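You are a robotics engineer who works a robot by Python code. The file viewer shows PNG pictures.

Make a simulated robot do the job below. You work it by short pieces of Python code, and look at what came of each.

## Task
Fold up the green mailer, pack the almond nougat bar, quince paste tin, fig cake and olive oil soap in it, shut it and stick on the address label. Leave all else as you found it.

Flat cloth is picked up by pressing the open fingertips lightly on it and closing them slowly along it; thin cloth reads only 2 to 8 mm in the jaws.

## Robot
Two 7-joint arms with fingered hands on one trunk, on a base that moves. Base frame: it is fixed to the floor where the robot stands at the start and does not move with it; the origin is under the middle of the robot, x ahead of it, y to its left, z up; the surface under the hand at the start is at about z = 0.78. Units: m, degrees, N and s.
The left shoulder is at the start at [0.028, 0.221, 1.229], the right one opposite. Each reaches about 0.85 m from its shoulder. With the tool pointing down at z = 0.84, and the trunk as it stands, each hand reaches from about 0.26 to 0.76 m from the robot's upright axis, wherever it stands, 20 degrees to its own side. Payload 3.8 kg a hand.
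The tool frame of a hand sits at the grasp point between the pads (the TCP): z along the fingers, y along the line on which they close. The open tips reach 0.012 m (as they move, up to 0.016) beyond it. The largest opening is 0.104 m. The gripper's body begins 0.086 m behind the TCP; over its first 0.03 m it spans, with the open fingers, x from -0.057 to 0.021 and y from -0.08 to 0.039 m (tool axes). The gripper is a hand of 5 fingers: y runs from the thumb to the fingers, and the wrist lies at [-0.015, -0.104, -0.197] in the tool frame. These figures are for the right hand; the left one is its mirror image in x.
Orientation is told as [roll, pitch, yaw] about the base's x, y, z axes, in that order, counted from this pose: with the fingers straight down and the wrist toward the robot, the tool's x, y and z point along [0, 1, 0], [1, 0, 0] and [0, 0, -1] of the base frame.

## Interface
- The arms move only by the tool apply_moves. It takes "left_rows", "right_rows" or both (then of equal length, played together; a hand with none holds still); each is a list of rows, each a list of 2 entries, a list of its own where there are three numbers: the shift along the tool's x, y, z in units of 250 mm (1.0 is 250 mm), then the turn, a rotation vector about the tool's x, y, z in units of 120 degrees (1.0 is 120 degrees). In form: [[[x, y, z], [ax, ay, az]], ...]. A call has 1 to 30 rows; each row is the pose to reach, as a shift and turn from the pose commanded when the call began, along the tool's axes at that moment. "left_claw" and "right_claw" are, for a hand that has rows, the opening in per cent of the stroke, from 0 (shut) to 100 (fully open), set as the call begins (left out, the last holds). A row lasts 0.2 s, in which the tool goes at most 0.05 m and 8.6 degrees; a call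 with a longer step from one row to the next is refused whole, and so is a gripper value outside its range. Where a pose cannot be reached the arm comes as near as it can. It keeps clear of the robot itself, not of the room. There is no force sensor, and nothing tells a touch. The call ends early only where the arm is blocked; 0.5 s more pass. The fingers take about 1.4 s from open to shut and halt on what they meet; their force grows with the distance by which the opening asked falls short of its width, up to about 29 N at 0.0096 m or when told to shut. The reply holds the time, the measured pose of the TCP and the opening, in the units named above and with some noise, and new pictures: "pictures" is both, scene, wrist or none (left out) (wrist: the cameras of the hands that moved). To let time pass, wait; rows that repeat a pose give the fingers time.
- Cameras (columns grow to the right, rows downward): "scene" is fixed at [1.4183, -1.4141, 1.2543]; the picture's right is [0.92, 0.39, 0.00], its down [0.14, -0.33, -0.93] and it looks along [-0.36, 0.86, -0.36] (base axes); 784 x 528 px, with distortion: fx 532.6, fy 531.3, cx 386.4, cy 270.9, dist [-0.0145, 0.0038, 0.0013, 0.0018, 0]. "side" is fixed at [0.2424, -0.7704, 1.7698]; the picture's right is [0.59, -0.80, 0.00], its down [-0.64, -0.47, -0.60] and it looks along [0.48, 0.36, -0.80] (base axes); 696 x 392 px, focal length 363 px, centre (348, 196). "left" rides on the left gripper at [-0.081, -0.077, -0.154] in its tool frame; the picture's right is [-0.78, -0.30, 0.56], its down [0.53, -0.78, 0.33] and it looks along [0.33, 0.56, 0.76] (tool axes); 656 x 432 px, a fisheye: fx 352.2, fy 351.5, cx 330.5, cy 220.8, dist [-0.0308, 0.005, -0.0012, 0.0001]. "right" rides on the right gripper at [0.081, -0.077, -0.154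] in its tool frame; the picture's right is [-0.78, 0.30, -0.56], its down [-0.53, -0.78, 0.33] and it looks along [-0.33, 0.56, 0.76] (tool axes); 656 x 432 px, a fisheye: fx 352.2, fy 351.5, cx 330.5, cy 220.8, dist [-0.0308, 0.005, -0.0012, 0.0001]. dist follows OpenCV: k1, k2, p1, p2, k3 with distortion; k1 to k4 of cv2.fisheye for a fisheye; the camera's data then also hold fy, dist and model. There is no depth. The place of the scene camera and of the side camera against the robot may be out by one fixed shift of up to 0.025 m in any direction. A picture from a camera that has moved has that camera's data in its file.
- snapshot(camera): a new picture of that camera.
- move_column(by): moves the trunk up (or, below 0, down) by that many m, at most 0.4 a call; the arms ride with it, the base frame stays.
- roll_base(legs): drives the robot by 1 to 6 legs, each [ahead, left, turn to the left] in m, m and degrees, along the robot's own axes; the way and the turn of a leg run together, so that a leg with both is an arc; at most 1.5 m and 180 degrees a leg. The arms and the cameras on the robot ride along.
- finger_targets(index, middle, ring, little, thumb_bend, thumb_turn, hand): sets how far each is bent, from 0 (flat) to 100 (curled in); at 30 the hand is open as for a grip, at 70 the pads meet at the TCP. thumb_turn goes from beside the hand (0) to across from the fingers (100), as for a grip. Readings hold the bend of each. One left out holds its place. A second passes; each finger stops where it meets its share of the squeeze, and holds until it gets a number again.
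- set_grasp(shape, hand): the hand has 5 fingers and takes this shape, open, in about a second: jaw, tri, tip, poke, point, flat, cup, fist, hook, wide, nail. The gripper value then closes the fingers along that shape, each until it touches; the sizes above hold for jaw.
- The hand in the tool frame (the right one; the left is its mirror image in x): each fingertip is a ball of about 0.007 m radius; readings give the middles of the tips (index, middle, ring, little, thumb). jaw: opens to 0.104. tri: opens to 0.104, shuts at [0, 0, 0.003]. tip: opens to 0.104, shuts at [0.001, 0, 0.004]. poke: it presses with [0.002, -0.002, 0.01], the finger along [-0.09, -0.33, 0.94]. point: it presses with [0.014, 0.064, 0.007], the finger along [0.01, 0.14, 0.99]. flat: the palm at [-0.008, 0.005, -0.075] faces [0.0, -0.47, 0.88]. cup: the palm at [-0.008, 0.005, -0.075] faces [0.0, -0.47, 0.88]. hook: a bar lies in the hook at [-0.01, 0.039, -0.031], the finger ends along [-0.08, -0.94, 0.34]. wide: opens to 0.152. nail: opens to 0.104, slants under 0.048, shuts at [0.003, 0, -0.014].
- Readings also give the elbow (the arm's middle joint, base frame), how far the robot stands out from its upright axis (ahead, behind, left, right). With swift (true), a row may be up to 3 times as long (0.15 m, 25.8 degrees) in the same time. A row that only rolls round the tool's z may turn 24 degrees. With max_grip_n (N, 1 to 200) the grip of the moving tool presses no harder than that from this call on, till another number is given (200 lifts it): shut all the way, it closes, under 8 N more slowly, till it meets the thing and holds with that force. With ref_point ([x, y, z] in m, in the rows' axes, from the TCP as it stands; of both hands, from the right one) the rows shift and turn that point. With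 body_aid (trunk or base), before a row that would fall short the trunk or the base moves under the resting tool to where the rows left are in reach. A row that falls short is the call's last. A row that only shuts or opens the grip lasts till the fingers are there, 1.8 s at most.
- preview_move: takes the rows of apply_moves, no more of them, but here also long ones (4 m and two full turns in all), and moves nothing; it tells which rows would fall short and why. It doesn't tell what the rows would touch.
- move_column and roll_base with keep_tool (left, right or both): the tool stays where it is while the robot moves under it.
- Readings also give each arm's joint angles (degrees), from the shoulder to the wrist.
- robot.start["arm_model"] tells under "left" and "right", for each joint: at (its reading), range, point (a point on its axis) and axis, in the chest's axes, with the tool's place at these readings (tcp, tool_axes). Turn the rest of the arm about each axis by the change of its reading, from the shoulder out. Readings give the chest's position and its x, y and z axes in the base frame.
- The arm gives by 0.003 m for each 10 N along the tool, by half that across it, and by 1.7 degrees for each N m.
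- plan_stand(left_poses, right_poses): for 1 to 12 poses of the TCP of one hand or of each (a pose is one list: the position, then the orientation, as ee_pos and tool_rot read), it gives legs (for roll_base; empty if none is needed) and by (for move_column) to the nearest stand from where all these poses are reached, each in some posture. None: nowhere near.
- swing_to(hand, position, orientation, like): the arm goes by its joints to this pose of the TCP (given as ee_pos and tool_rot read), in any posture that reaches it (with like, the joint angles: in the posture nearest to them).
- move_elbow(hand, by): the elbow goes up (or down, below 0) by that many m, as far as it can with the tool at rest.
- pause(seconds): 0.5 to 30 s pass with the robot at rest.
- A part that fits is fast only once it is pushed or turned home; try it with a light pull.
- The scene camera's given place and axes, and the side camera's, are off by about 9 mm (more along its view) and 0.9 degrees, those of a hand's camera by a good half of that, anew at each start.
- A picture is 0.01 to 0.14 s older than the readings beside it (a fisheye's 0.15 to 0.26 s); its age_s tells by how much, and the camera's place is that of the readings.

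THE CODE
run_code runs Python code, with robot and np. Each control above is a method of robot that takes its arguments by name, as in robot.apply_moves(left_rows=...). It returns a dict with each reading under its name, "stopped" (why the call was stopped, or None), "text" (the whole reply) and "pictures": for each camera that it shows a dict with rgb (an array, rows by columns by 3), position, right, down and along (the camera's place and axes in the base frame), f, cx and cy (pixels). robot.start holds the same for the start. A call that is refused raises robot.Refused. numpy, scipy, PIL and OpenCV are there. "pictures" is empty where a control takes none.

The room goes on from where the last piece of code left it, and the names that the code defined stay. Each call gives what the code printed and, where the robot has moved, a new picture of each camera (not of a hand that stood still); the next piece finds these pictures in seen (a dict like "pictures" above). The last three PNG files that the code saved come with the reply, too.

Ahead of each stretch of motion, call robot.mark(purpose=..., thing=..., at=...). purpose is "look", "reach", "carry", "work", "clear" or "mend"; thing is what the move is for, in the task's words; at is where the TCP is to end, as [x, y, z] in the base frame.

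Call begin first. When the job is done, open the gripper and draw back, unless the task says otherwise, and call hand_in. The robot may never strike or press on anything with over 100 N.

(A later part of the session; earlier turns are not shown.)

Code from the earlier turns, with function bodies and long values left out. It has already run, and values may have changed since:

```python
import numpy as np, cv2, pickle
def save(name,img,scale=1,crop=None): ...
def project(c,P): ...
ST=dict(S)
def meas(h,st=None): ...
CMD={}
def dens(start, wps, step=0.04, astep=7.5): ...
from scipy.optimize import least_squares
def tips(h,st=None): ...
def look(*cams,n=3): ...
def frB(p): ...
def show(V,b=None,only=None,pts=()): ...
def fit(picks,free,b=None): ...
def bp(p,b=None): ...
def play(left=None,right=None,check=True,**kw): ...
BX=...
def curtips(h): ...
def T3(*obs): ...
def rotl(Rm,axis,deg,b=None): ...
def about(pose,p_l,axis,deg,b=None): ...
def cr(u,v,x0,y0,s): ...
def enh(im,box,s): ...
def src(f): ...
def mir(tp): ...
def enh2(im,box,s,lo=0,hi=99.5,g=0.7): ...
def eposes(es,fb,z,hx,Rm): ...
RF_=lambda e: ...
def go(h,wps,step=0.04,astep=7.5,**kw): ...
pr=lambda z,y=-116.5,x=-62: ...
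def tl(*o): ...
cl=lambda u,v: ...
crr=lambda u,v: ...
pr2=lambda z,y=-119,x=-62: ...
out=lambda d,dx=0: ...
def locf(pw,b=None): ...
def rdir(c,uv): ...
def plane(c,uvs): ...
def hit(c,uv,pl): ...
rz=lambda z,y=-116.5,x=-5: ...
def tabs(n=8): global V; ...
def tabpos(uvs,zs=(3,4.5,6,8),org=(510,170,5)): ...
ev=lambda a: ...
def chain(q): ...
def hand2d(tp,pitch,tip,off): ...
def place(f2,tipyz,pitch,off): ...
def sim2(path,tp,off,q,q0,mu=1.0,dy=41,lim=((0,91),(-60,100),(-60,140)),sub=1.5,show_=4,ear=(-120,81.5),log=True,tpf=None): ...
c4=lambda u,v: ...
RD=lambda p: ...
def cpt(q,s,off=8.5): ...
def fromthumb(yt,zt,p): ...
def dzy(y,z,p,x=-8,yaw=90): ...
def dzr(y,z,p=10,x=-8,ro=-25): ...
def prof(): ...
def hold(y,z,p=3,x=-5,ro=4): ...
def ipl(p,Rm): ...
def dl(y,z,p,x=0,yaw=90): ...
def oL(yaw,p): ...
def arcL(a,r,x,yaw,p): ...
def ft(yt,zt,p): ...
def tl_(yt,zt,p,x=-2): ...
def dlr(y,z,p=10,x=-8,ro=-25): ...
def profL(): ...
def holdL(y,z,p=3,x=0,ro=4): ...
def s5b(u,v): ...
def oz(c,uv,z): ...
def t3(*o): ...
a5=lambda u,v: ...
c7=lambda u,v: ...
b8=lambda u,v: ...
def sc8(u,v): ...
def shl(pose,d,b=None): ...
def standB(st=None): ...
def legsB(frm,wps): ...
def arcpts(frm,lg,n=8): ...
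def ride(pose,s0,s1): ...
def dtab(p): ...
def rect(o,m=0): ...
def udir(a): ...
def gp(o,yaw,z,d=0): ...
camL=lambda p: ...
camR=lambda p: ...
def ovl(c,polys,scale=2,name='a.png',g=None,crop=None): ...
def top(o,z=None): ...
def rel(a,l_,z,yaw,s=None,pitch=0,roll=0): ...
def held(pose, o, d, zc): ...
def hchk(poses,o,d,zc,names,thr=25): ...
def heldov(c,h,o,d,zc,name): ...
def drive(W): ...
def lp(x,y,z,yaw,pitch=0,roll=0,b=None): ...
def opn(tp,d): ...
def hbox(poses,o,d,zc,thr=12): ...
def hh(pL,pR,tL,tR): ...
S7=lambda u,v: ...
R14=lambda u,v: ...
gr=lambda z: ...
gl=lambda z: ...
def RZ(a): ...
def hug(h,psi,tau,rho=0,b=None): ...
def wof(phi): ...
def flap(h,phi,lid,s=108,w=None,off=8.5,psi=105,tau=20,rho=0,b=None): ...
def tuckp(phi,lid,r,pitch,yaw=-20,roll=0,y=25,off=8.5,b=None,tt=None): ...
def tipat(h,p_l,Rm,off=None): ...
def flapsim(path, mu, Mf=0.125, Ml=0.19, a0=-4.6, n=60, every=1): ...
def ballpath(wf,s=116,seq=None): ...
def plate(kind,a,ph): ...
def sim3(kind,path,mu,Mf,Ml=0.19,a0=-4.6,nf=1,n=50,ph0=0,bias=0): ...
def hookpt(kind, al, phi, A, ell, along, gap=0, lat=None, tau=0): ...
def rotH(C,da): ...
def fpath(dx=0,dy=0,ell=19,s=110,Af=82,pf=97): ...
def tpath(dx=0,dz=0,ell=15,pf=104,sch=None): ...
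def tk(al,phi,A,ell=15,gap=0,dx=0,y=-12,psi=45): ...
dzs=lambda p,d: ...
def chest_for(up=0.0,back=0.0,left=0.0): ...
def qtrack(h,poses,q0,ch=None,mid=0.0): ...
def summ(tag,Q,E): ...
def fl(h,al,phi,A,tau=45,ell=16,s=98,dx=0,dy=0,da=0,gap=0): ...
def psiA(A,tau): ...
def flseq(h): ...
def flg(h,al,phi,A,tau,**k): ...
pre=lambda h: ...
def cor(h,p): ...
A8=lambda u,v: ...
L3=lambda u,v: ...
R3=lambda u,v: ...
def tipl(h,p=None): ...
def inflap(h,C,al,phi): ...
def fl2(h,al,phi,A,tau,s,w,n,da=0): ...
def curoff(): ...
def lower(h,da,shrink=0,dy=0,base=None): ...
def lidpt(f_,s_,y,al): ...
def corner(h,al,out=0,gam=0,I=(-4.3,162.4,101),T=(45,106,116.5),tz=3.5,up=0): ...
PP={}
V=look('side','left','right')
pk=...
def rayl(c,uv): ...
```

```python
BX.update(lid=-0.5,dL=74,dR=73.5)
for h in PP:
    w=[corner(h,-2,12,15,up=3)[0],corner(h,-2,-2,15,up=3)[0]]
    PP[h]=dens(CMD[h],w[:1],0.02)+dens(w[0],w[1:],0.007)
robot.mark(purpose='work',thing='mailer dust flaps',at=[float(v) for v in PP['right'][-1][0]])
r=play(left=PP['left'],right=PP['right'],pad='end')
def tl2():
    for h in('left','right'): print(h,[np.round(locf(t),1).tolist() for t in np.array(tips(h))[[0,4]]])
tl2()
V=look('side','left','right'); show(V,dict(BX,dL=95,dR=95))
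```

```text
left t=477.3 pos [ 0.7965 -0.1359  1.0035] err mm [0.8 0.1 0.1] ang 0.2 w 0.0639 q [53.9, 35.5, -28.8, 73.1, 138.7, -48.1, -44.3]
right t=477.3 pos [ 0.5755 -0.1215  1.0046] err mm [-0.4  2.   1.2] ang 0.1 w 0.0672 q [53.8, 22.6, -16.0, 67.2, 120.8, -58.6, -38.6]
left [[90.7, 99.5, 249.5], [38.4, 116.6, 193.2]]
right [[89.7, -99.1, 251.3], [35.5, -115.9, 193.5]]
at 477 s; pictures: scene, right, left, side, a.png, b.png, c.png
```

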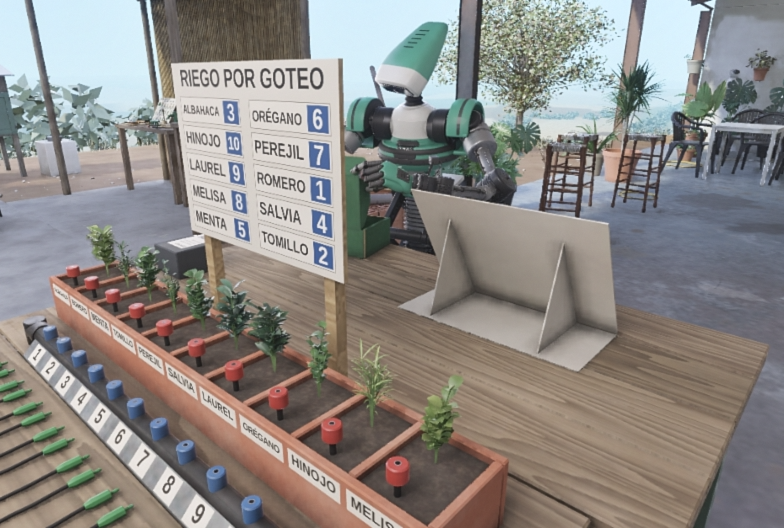

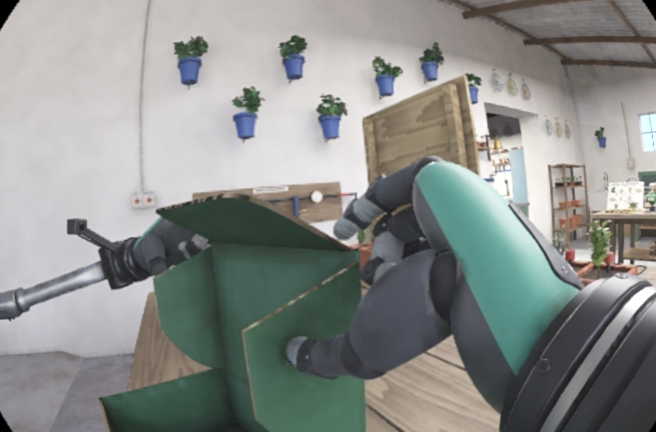

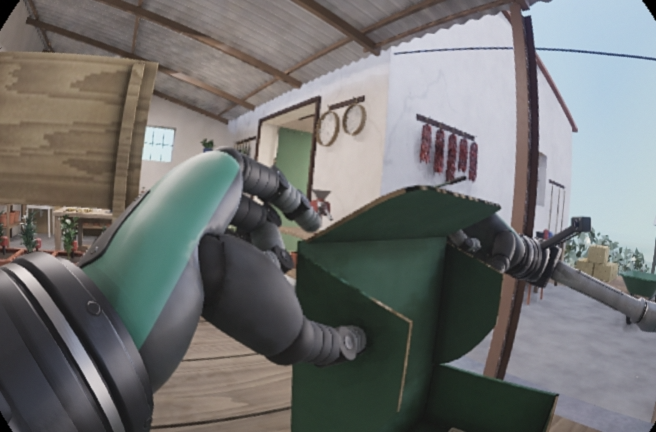

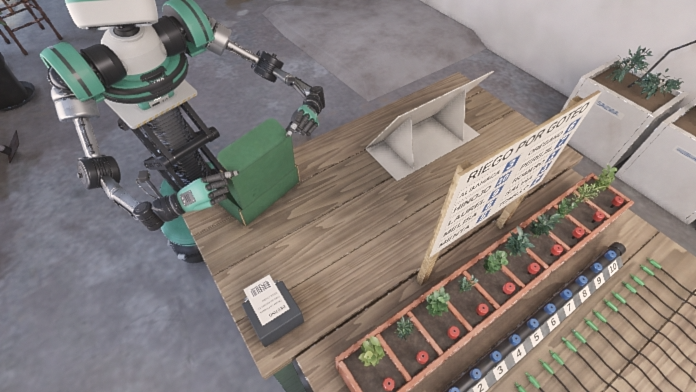

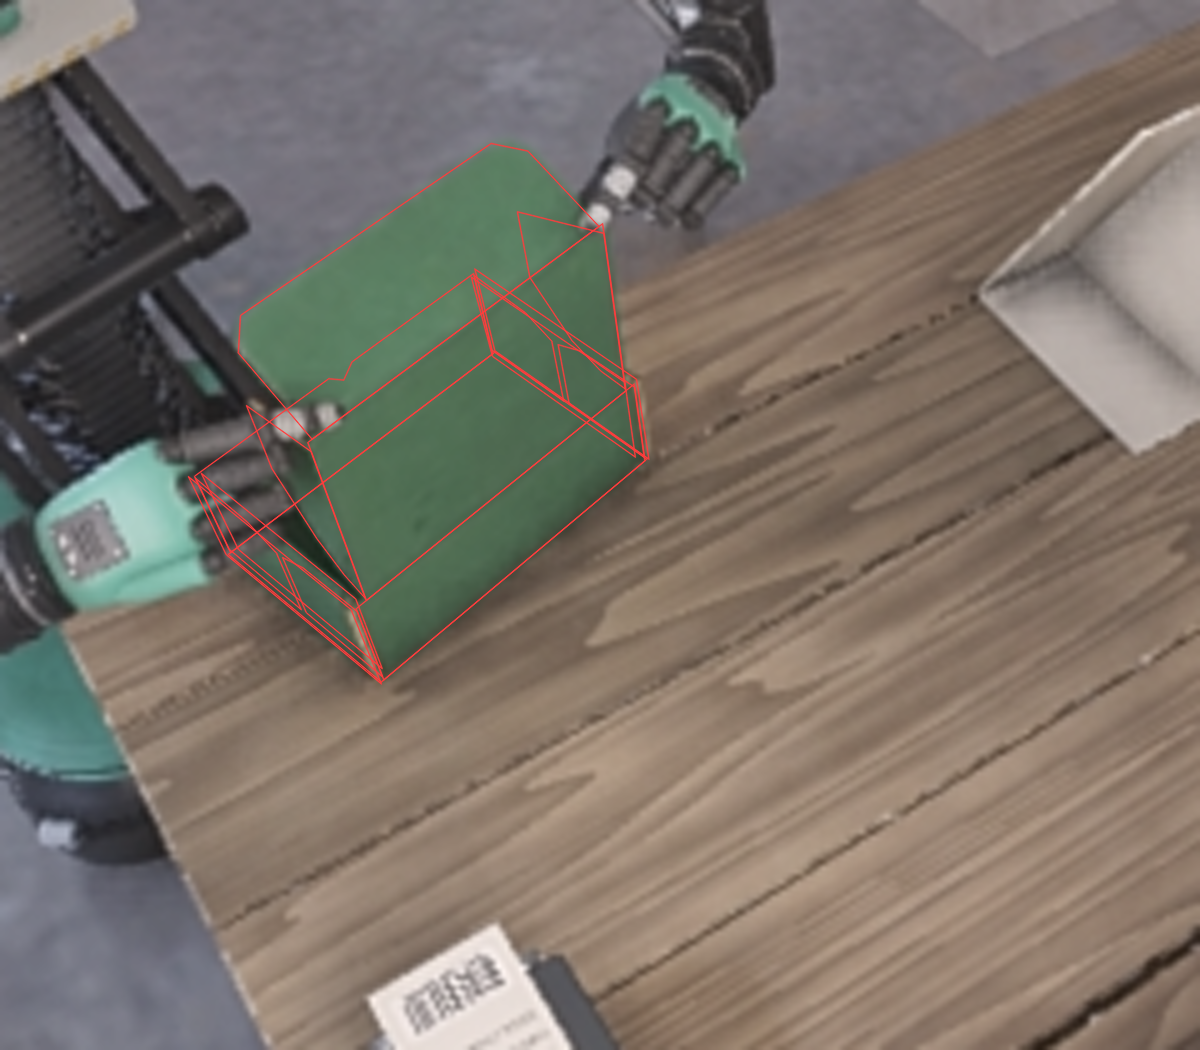

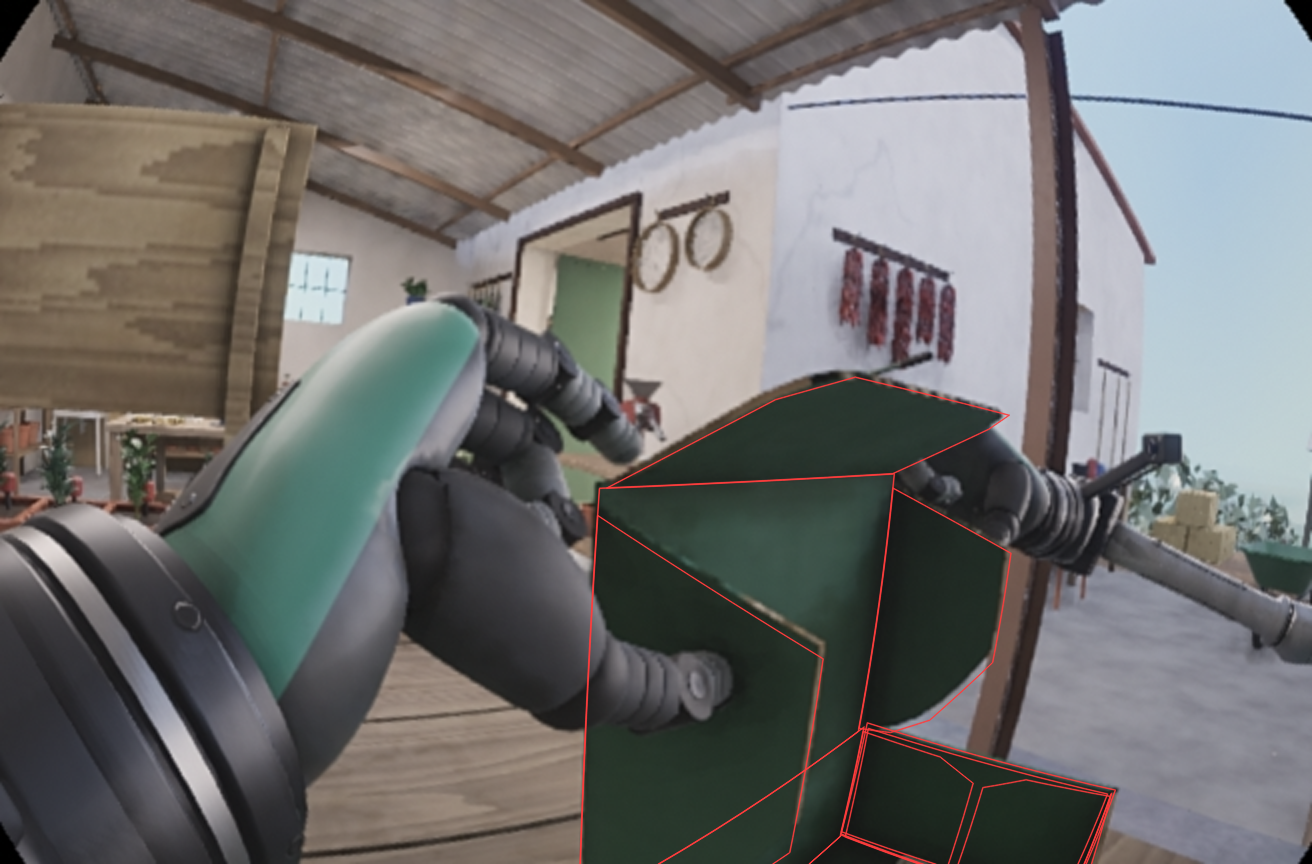

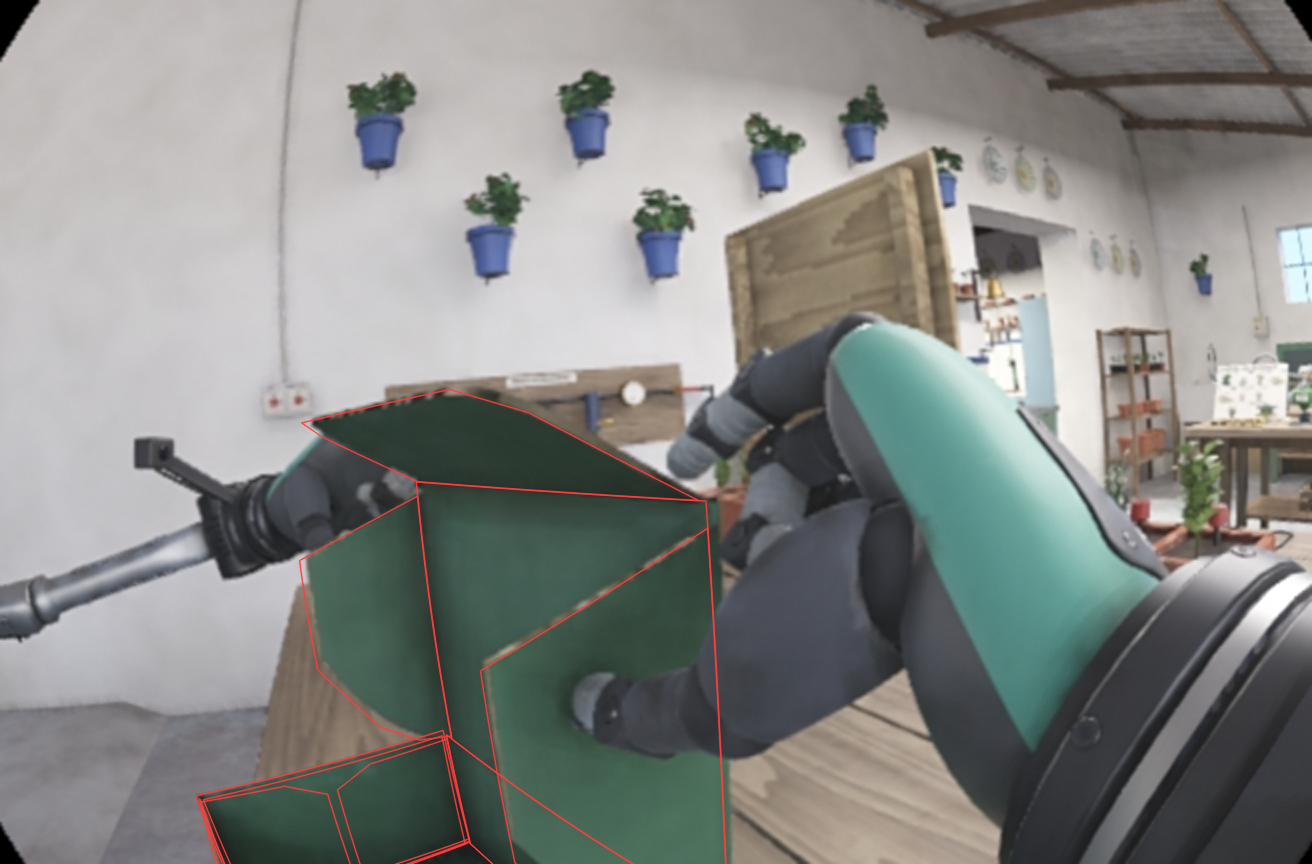

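```python
II=(-5.3,161,101); TT_=(44,104.6,116.5)
def cor(h,al,out=-2,up=0): return corner(h,al,out,15,II,TT_,up=up)[0]
for h in PP:
    PP[h]=[cor(h,-2)]+[cor(h,a) for a in (1,4,8,12)]
robot.mark(purpose='work',thing='mailer lid',at=[float(v) for v in PP['right'][-1][0]])
r=play(left=PP['left'],right=PP['right'],pad='end')
tl2(); print(lidpt(II[0],II[1],99,12))
V=look('side','left','right'); show(V,dict(BX,dL=95,dR=95,lid=13))
```

```text
left t=478.8 pos [ 0.7985 -0.1046  0.9923] err mm [1.  0.2 0.9] ang 0.5 w 0.0638 q [44.7, 33.9, -21.6, 78.7, 141.8, -51.1, -61.8]
right t=478.8 pos [ 0.5757 -0.09    0.993 ] err mm [-2.   2.3  1.6] ang 0.2 w 0.0663 q [45.9, 22.0, -11.5, 73.7, 125.4, -60.7, -54.6]
left [[52.9, 99.3, 244.4], [15.0, 116.7, 176.5]]
right [[50.8, -100.7, 245.4], [13.9, -117.3, 176.6]]
[ 52.1104  99.     244.0837]
at 479 s; pictures: scene, right, left, side, a.png, b.png, c.png
```

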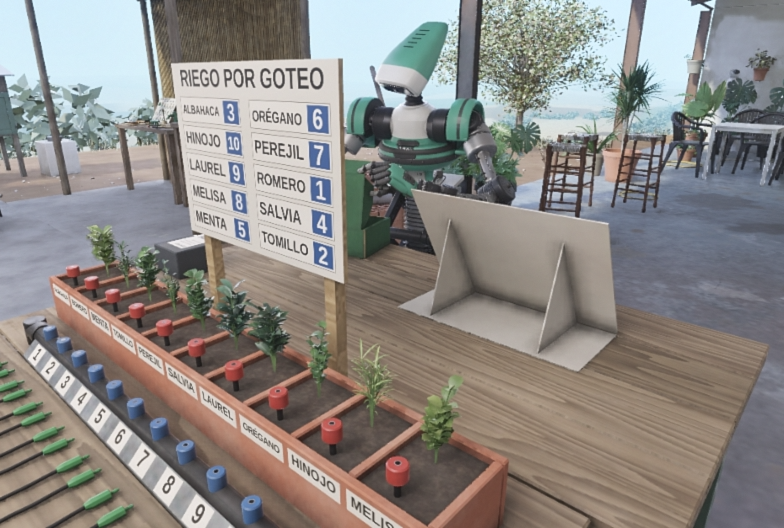

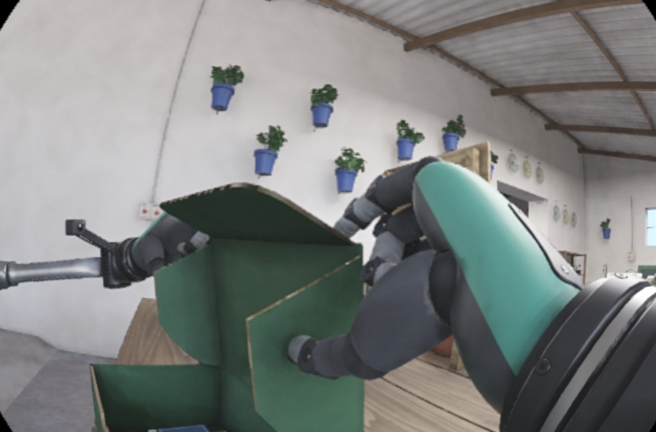

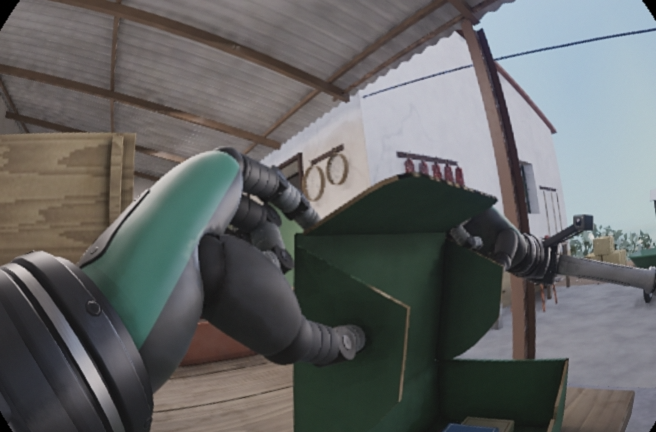

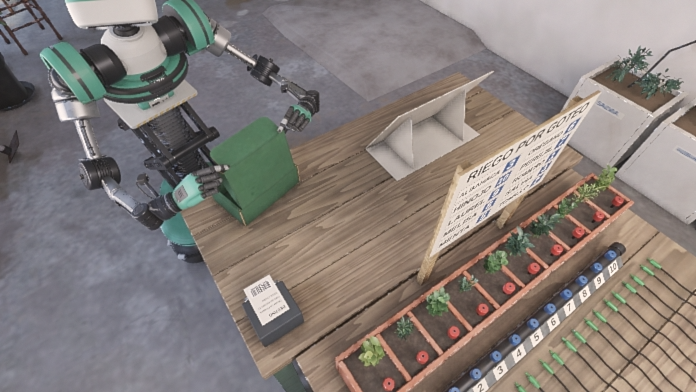

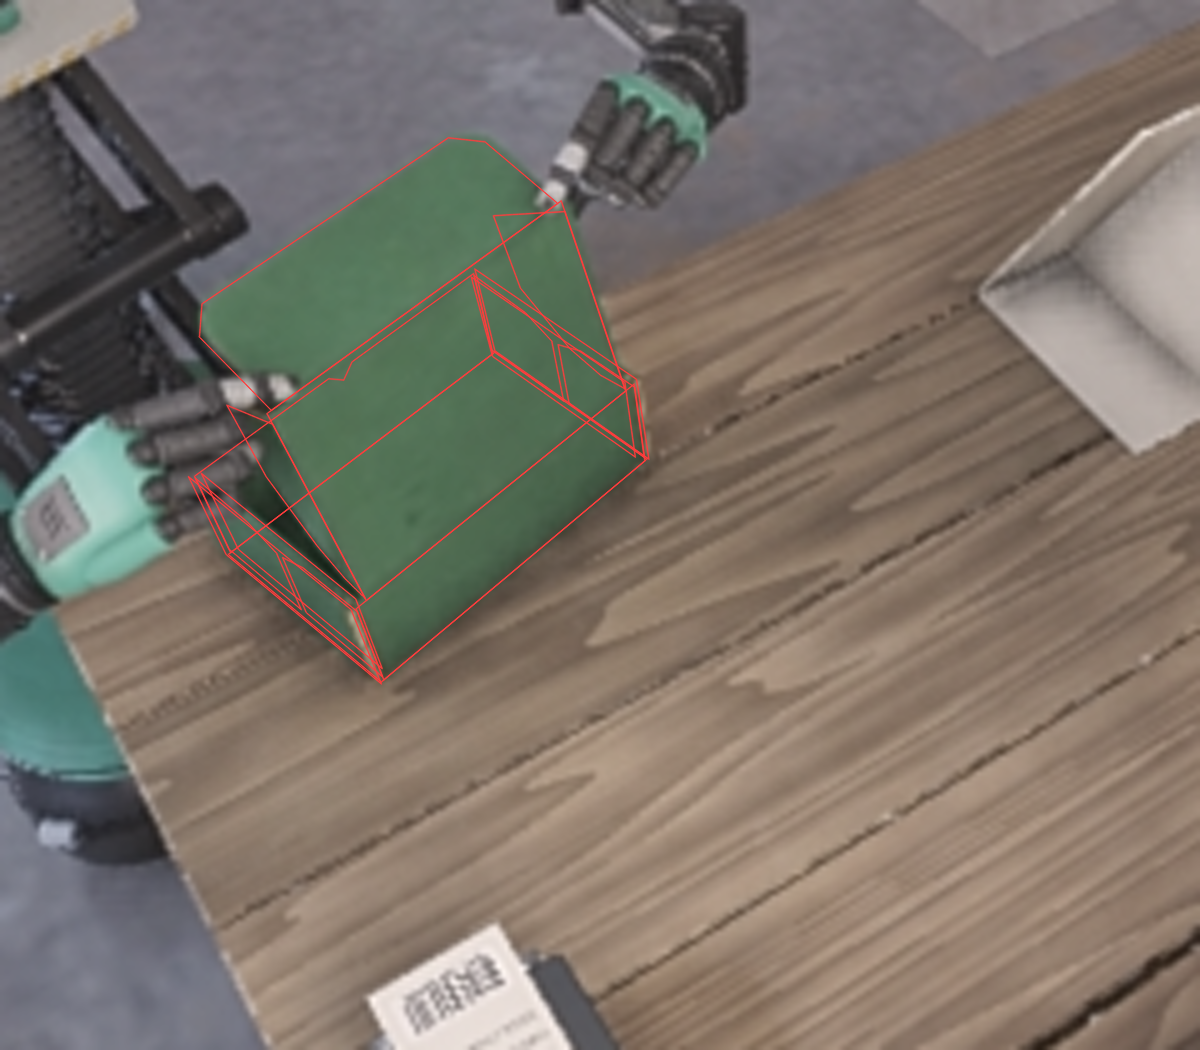

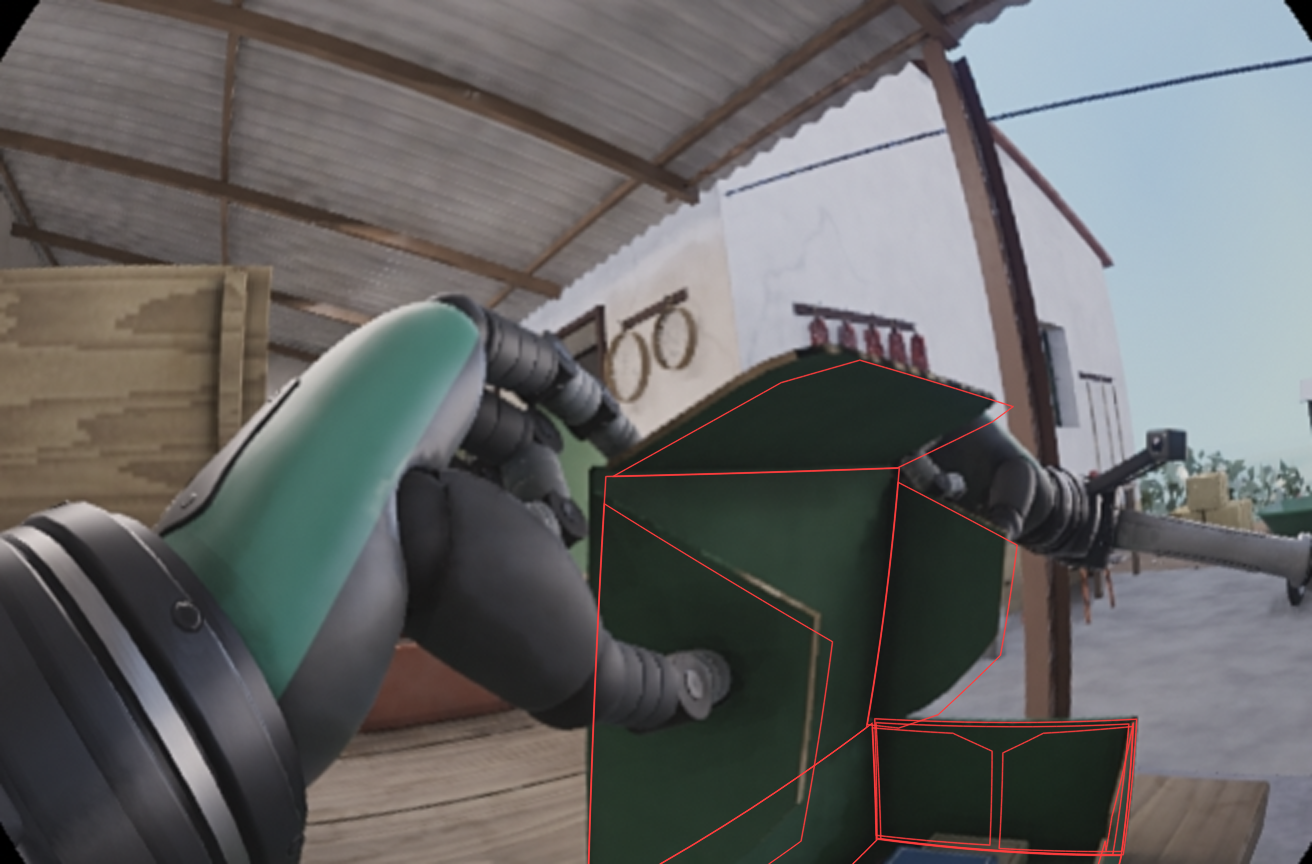

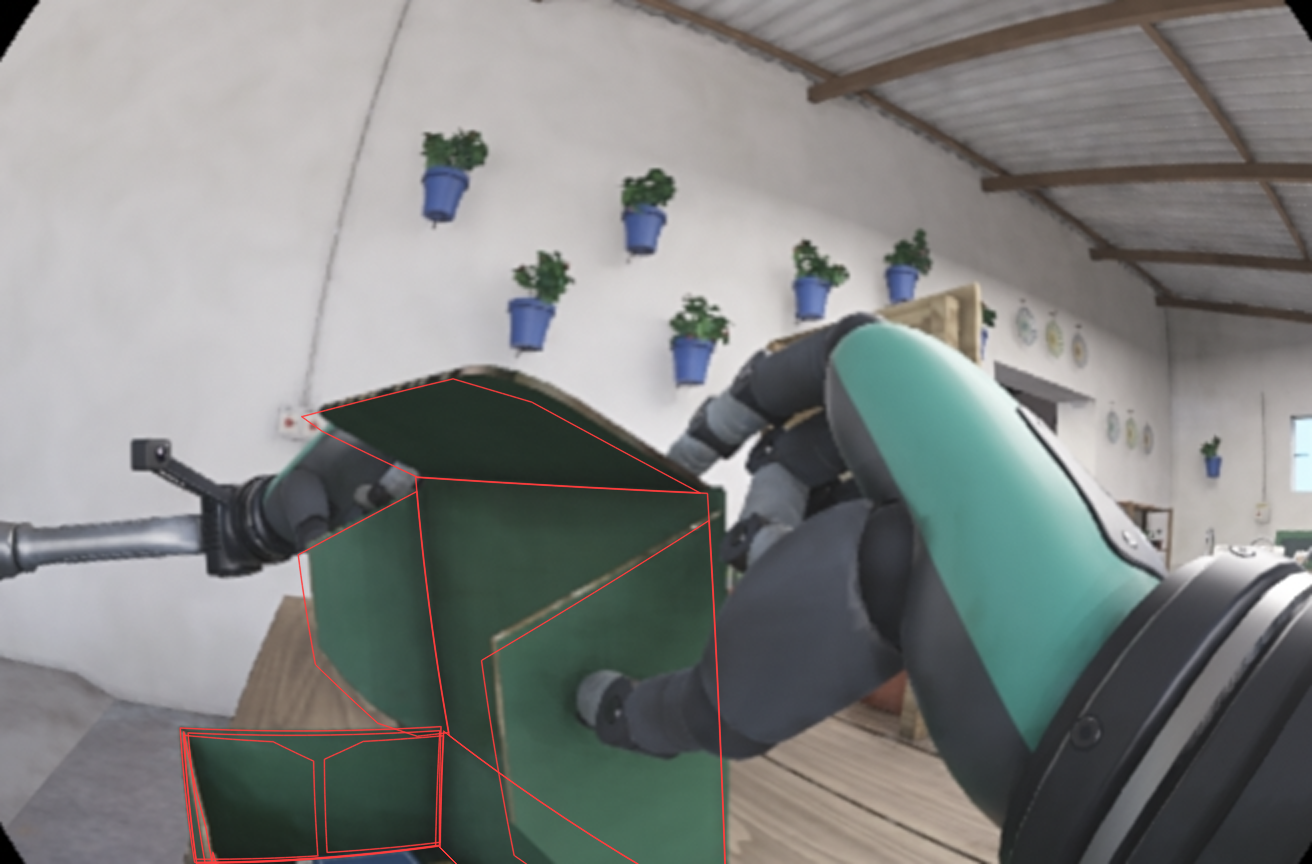

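```python
for h in PP:
    PP[h]=[cor(h,a,-2.5) for a in (16,20,24,28)]
robot.mark(purpose='work',thing='mailer lid',at=[float(v) for v in PP['right'][-1][0]])
r=play(left=PP['left'],right=PP['right'],pad='end')
tl2(); print(lidpt(II[0],II[1],99,28))
V=look('side','left','right'); show(V,dict(BX,dL=95,dR=95,lid=27.5))
```

```text
left t=480.2 pos [ 0.8    -0.0707  0.9767] err mm [1.1 0.9 3.2] ang 0.8 w 0.0534 q [36.3, 28.1, -12.3, 81.6, 140.4, -59.9, -78.8]
right t=480.2 pos [ 0.5792 -0.0556  0.9764] err mm [-0.9  3.6  2.9] ang 0.3 w 0.0593 q [39.4, 18.5, -5.9, 76.7, 128.0, -68.4, -73.0]
left [[7.8, 98.9, 229.2], [-5.8, 114.4, 171.3]]
right [[6.3, -99.4, 229.8], [-9.9, -115.1, 160.9]]
[  9.4947  99.     230.1428]
at 480 s; pictures: scene, right, left, side, a.png, b.png, c.png
```

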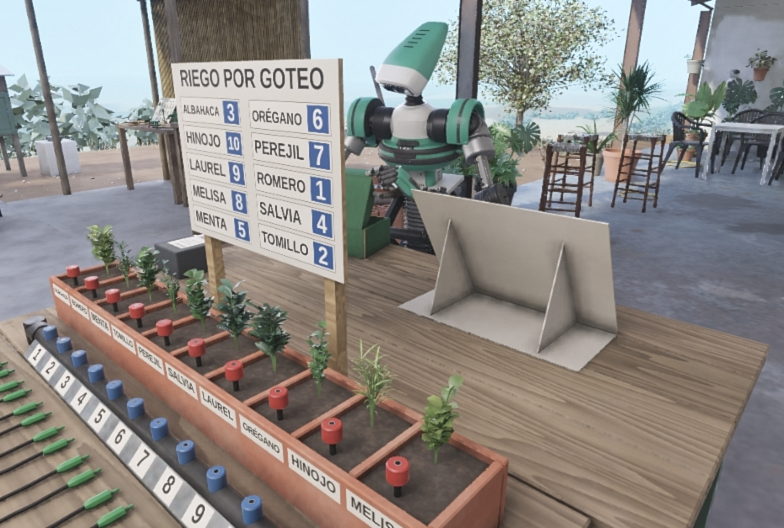

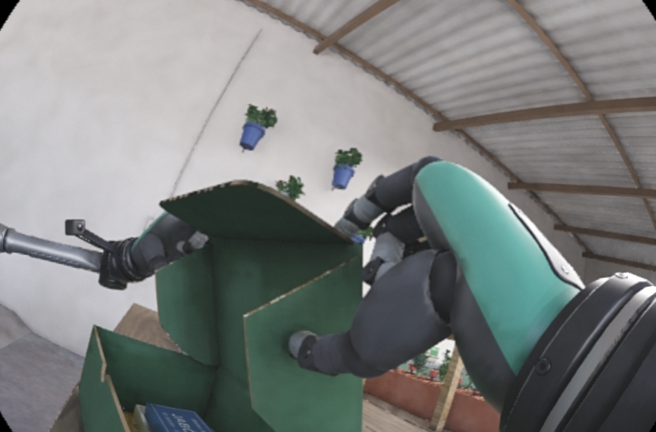

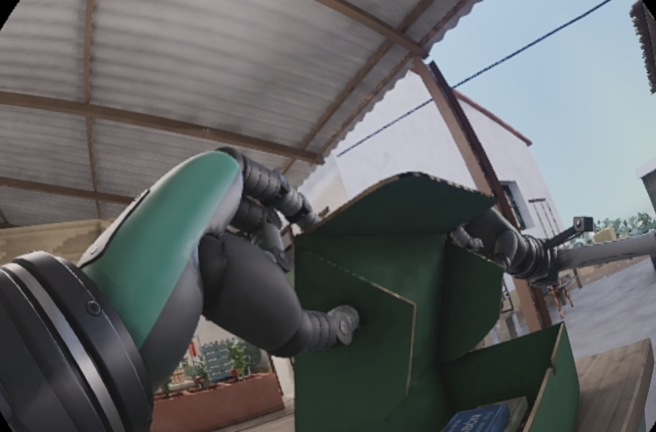

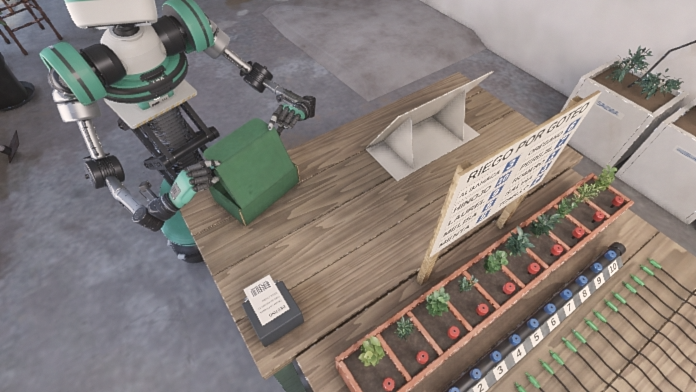

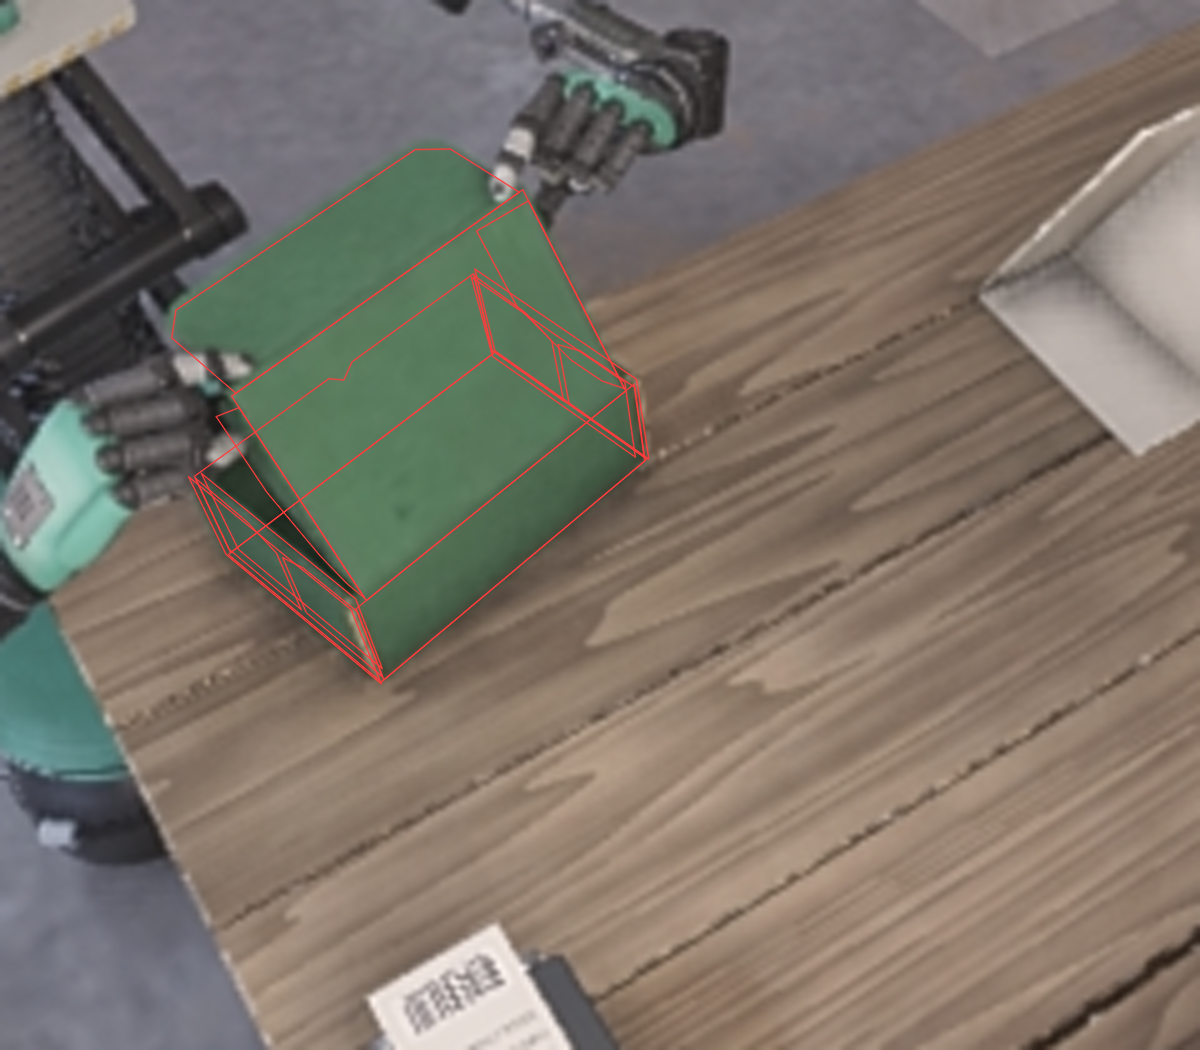

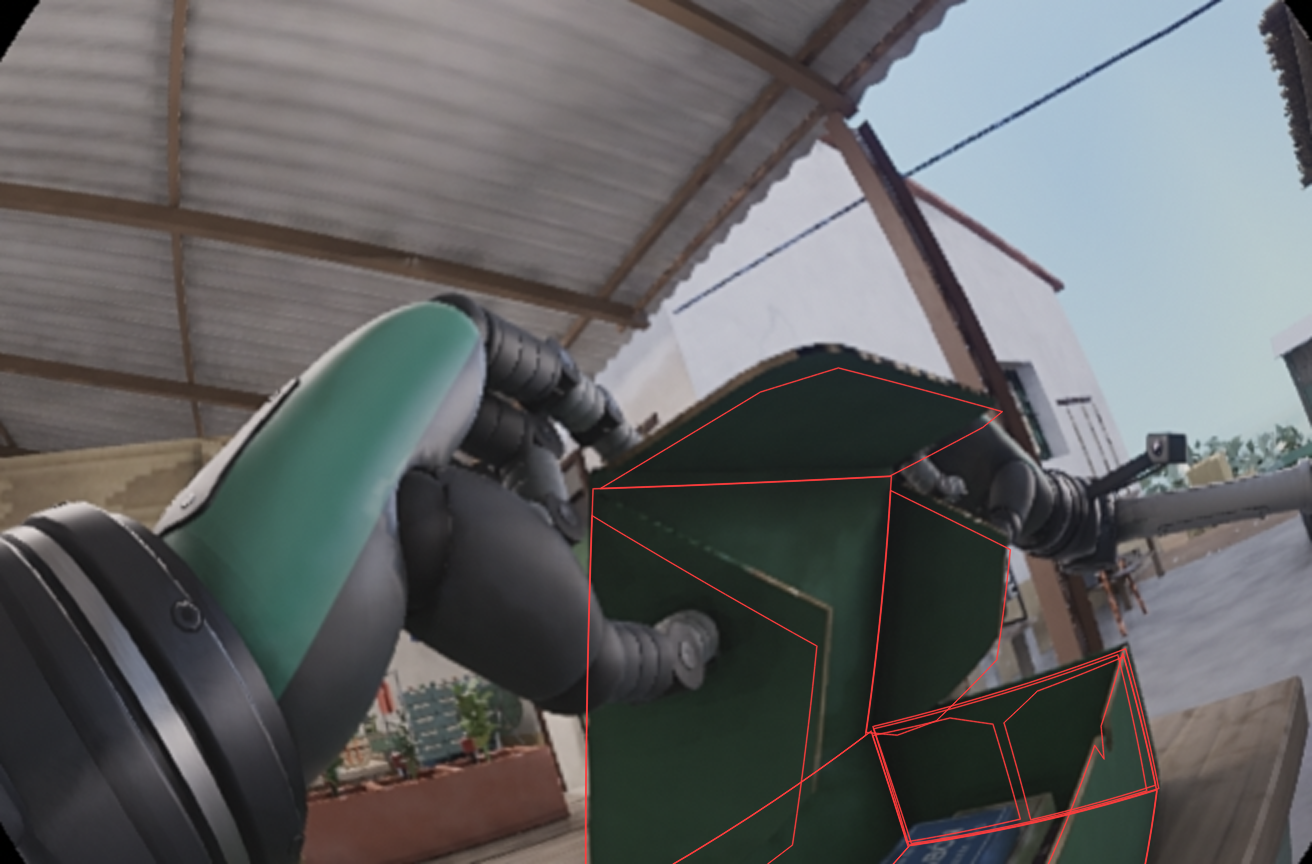

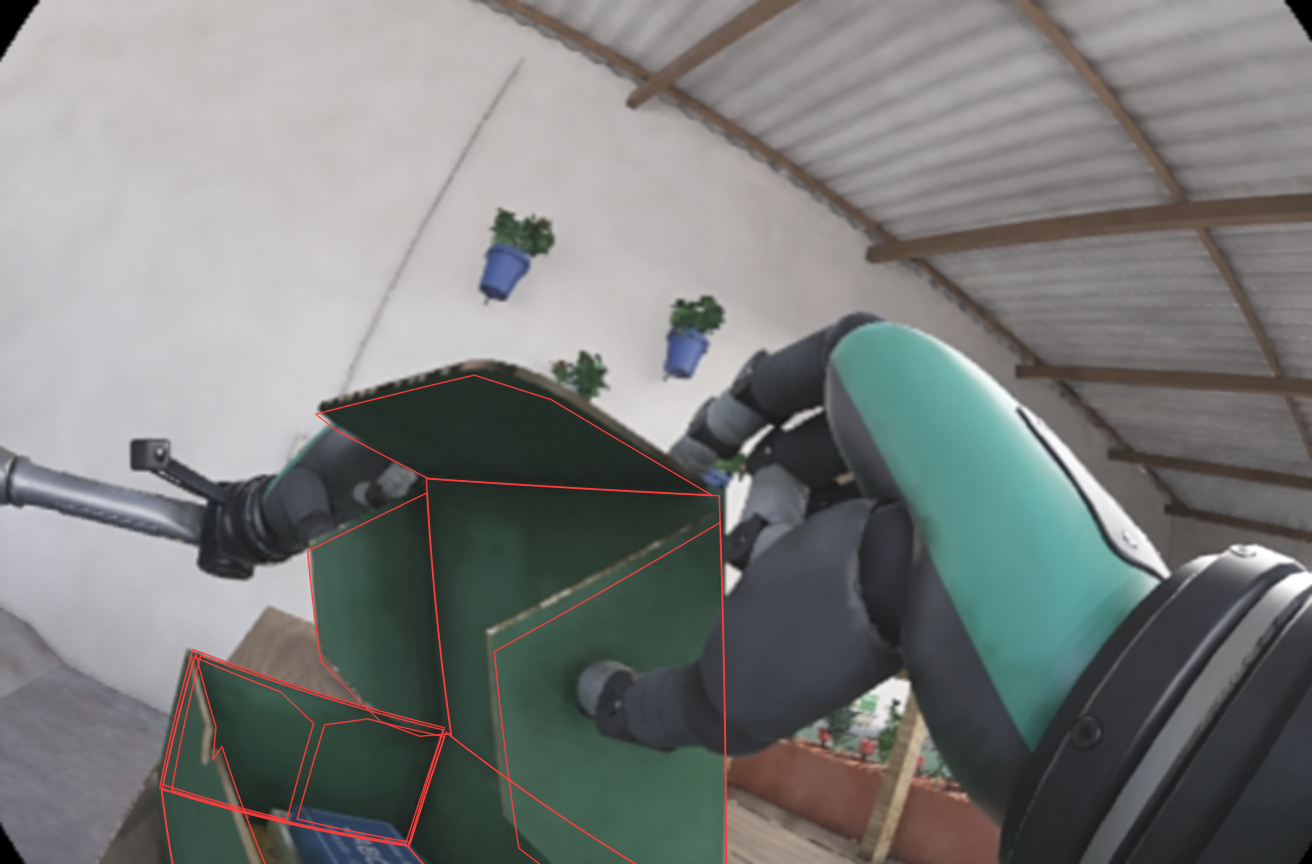

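```python
for h in PP: print(h,curtips(h)[[0,4]], {k:v for k,v in ST.items() if k.startswith(h) and ('bend' in k or 'finger' in k and 'tips' not in k)})
V=look('side','left','right',n=5)
save('a.png',enh2(V['right']['rgb'],(130,290,260,410),8,1,97,0.7)); save('b.png',enh2(V['left']['rgb'],(400,290,530,410),8,1,90,0.7))
save('c.png',enh2(V['side']['rgb'],(200,160,260,220),16,1,97,0.7))
```

```text
left [[  0.3  36.2   4.8]
 [ -0.1 -25.2   1.3]] {'left_bend': [47.0, 95.0, 97.0, 98.0, 55.0, 100.0]}
right [[ -0.6  37.2   4. ]
 [ -0.5 -35.3   3.1]] {'right_bend': [46.0, 95.0, 97.0, 98.0, 47.0, 100.0]}
at 480 s; pictures: a.png, b.png, c.png
```

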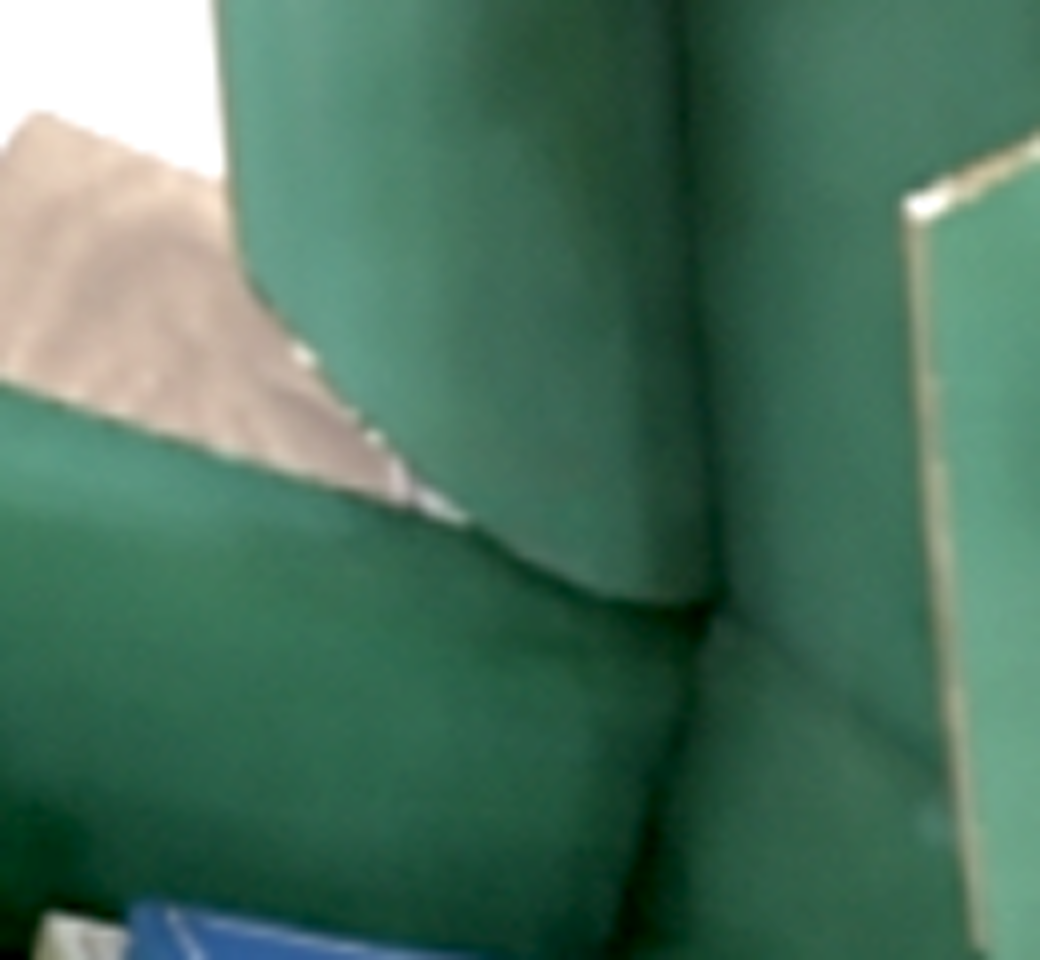

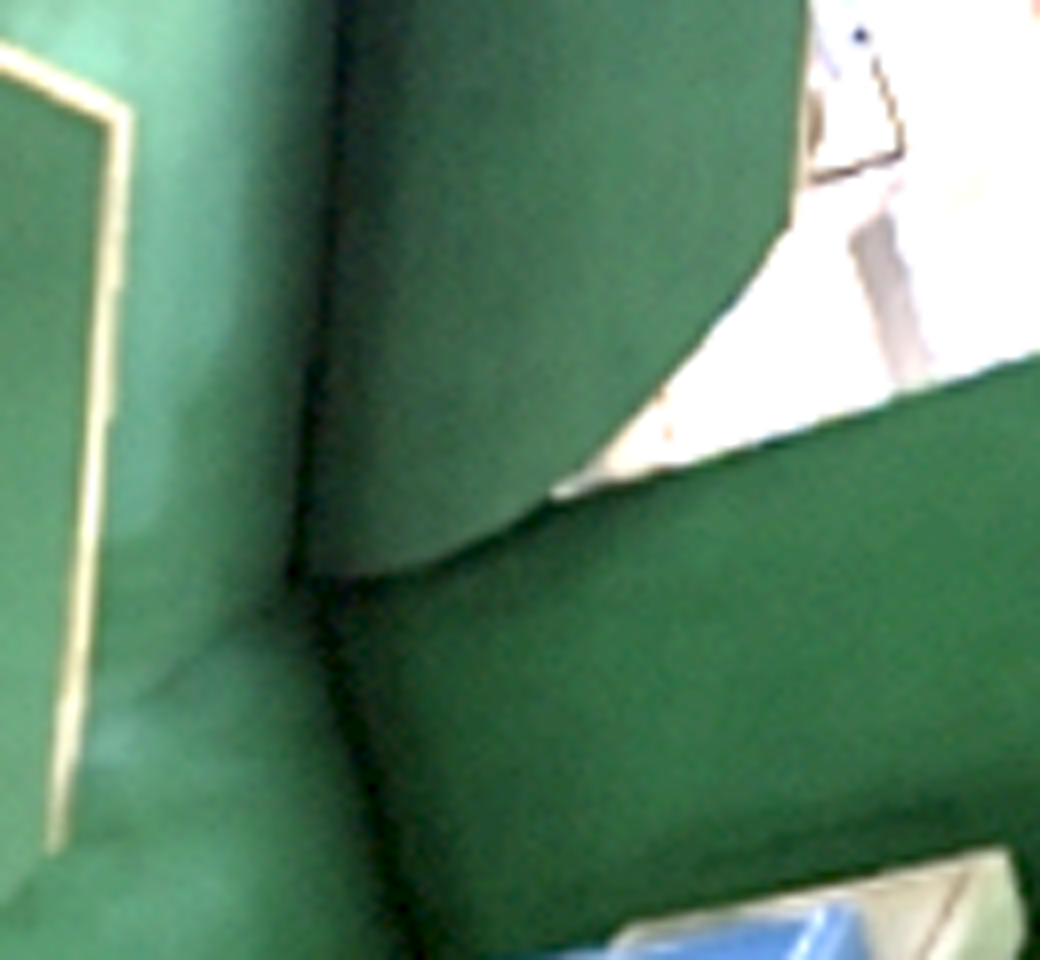

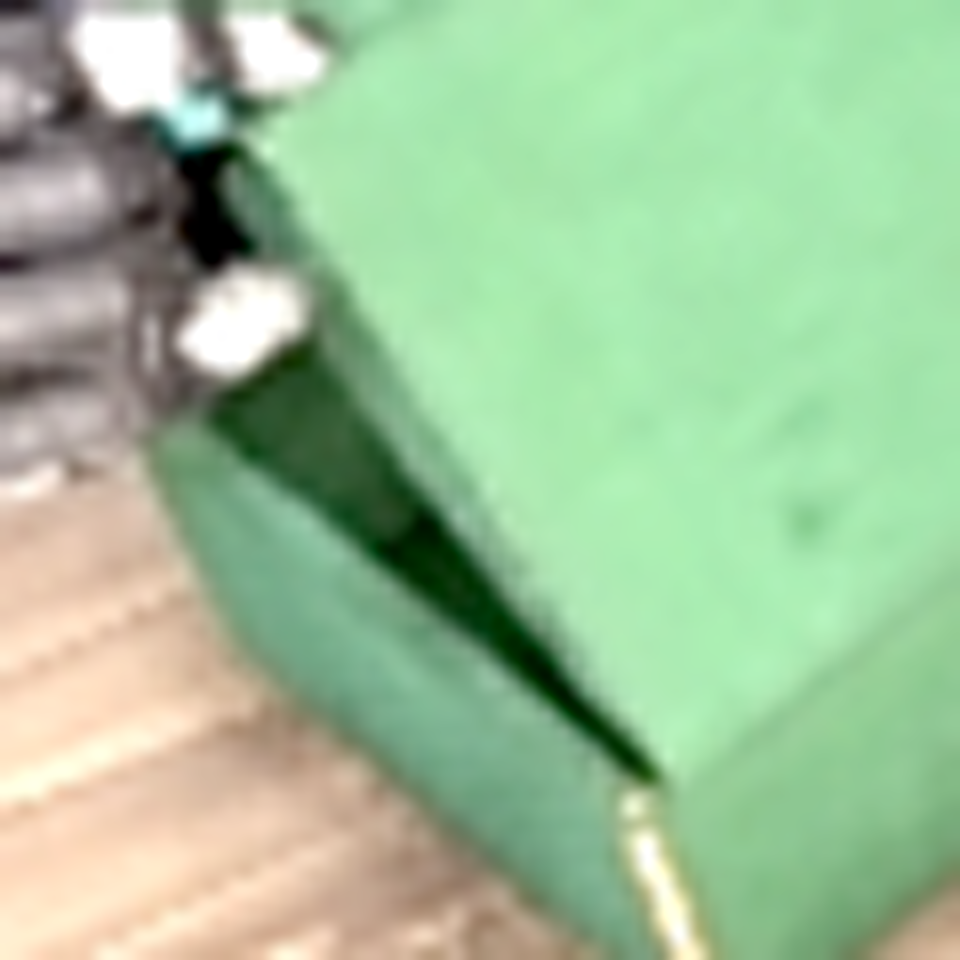

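```python
pk=[(V['right'],(244.5,315.5),'dR',(284,-186)),(V['right'],(252.5,407.5),'dR',(225,-186)),(V['left'],(414.7,303.3),'dL',(284,186)),(V['left'],(406.7,395.7),'dL',(225,186)),
(V['right'],(160,323.5),'dL',(225,186)),(V['left'],(498.3,318),'dR',(225,-186)),(V['left'],(295.5,236),'lid',(317,112)),(V['right'],(361,244),'lid',(317,-112))]
b=fit(pk,['lid','dL','dR'],dict(BX,dL=95,dR=95,lid=26))
b=fit(pk,['lid','dL','dR','x','z'],dict(BX,dL=95,dR=95,lid=26))
for h in PP: print(h,np.round(locf(V[h]['position']),1), np.round(locf(meas(h)[0]),1),np.round(locf(CMD[h][0]),1))
show(V,b)
```

```text
{'lid': 26.1, 'dL': 117.3, 'dR': 104.7} res [-0.5 -0.3  0.7  2.8 -0.1  2.5 -0.4  0.8 15.1 10.7 -6.4 12.3 -3.8  7.4  2.5  2.9]
{'lid': 25.1, 'dL': 104.2, 'dR': 97.5, 'x': -48.9, 'z': 4.4} res [-0.2 -6.8 -0.3  2.8 -0.2 -0.5  0.1  6.9  2.   2.2  0.6  5.5 -2.4 -0.1  0.  -4.6]
left [-131.4  254.4  169. ] [ -0.8 110.6 195.7] [  0.2 109.6 192.5]
right [-130.6 -256.8  171.5] [  -3.3 -110.7  195.4] [   0.2 -109.6  192.5]
at 480 s; pictures: a.png, b.png, c.png
```

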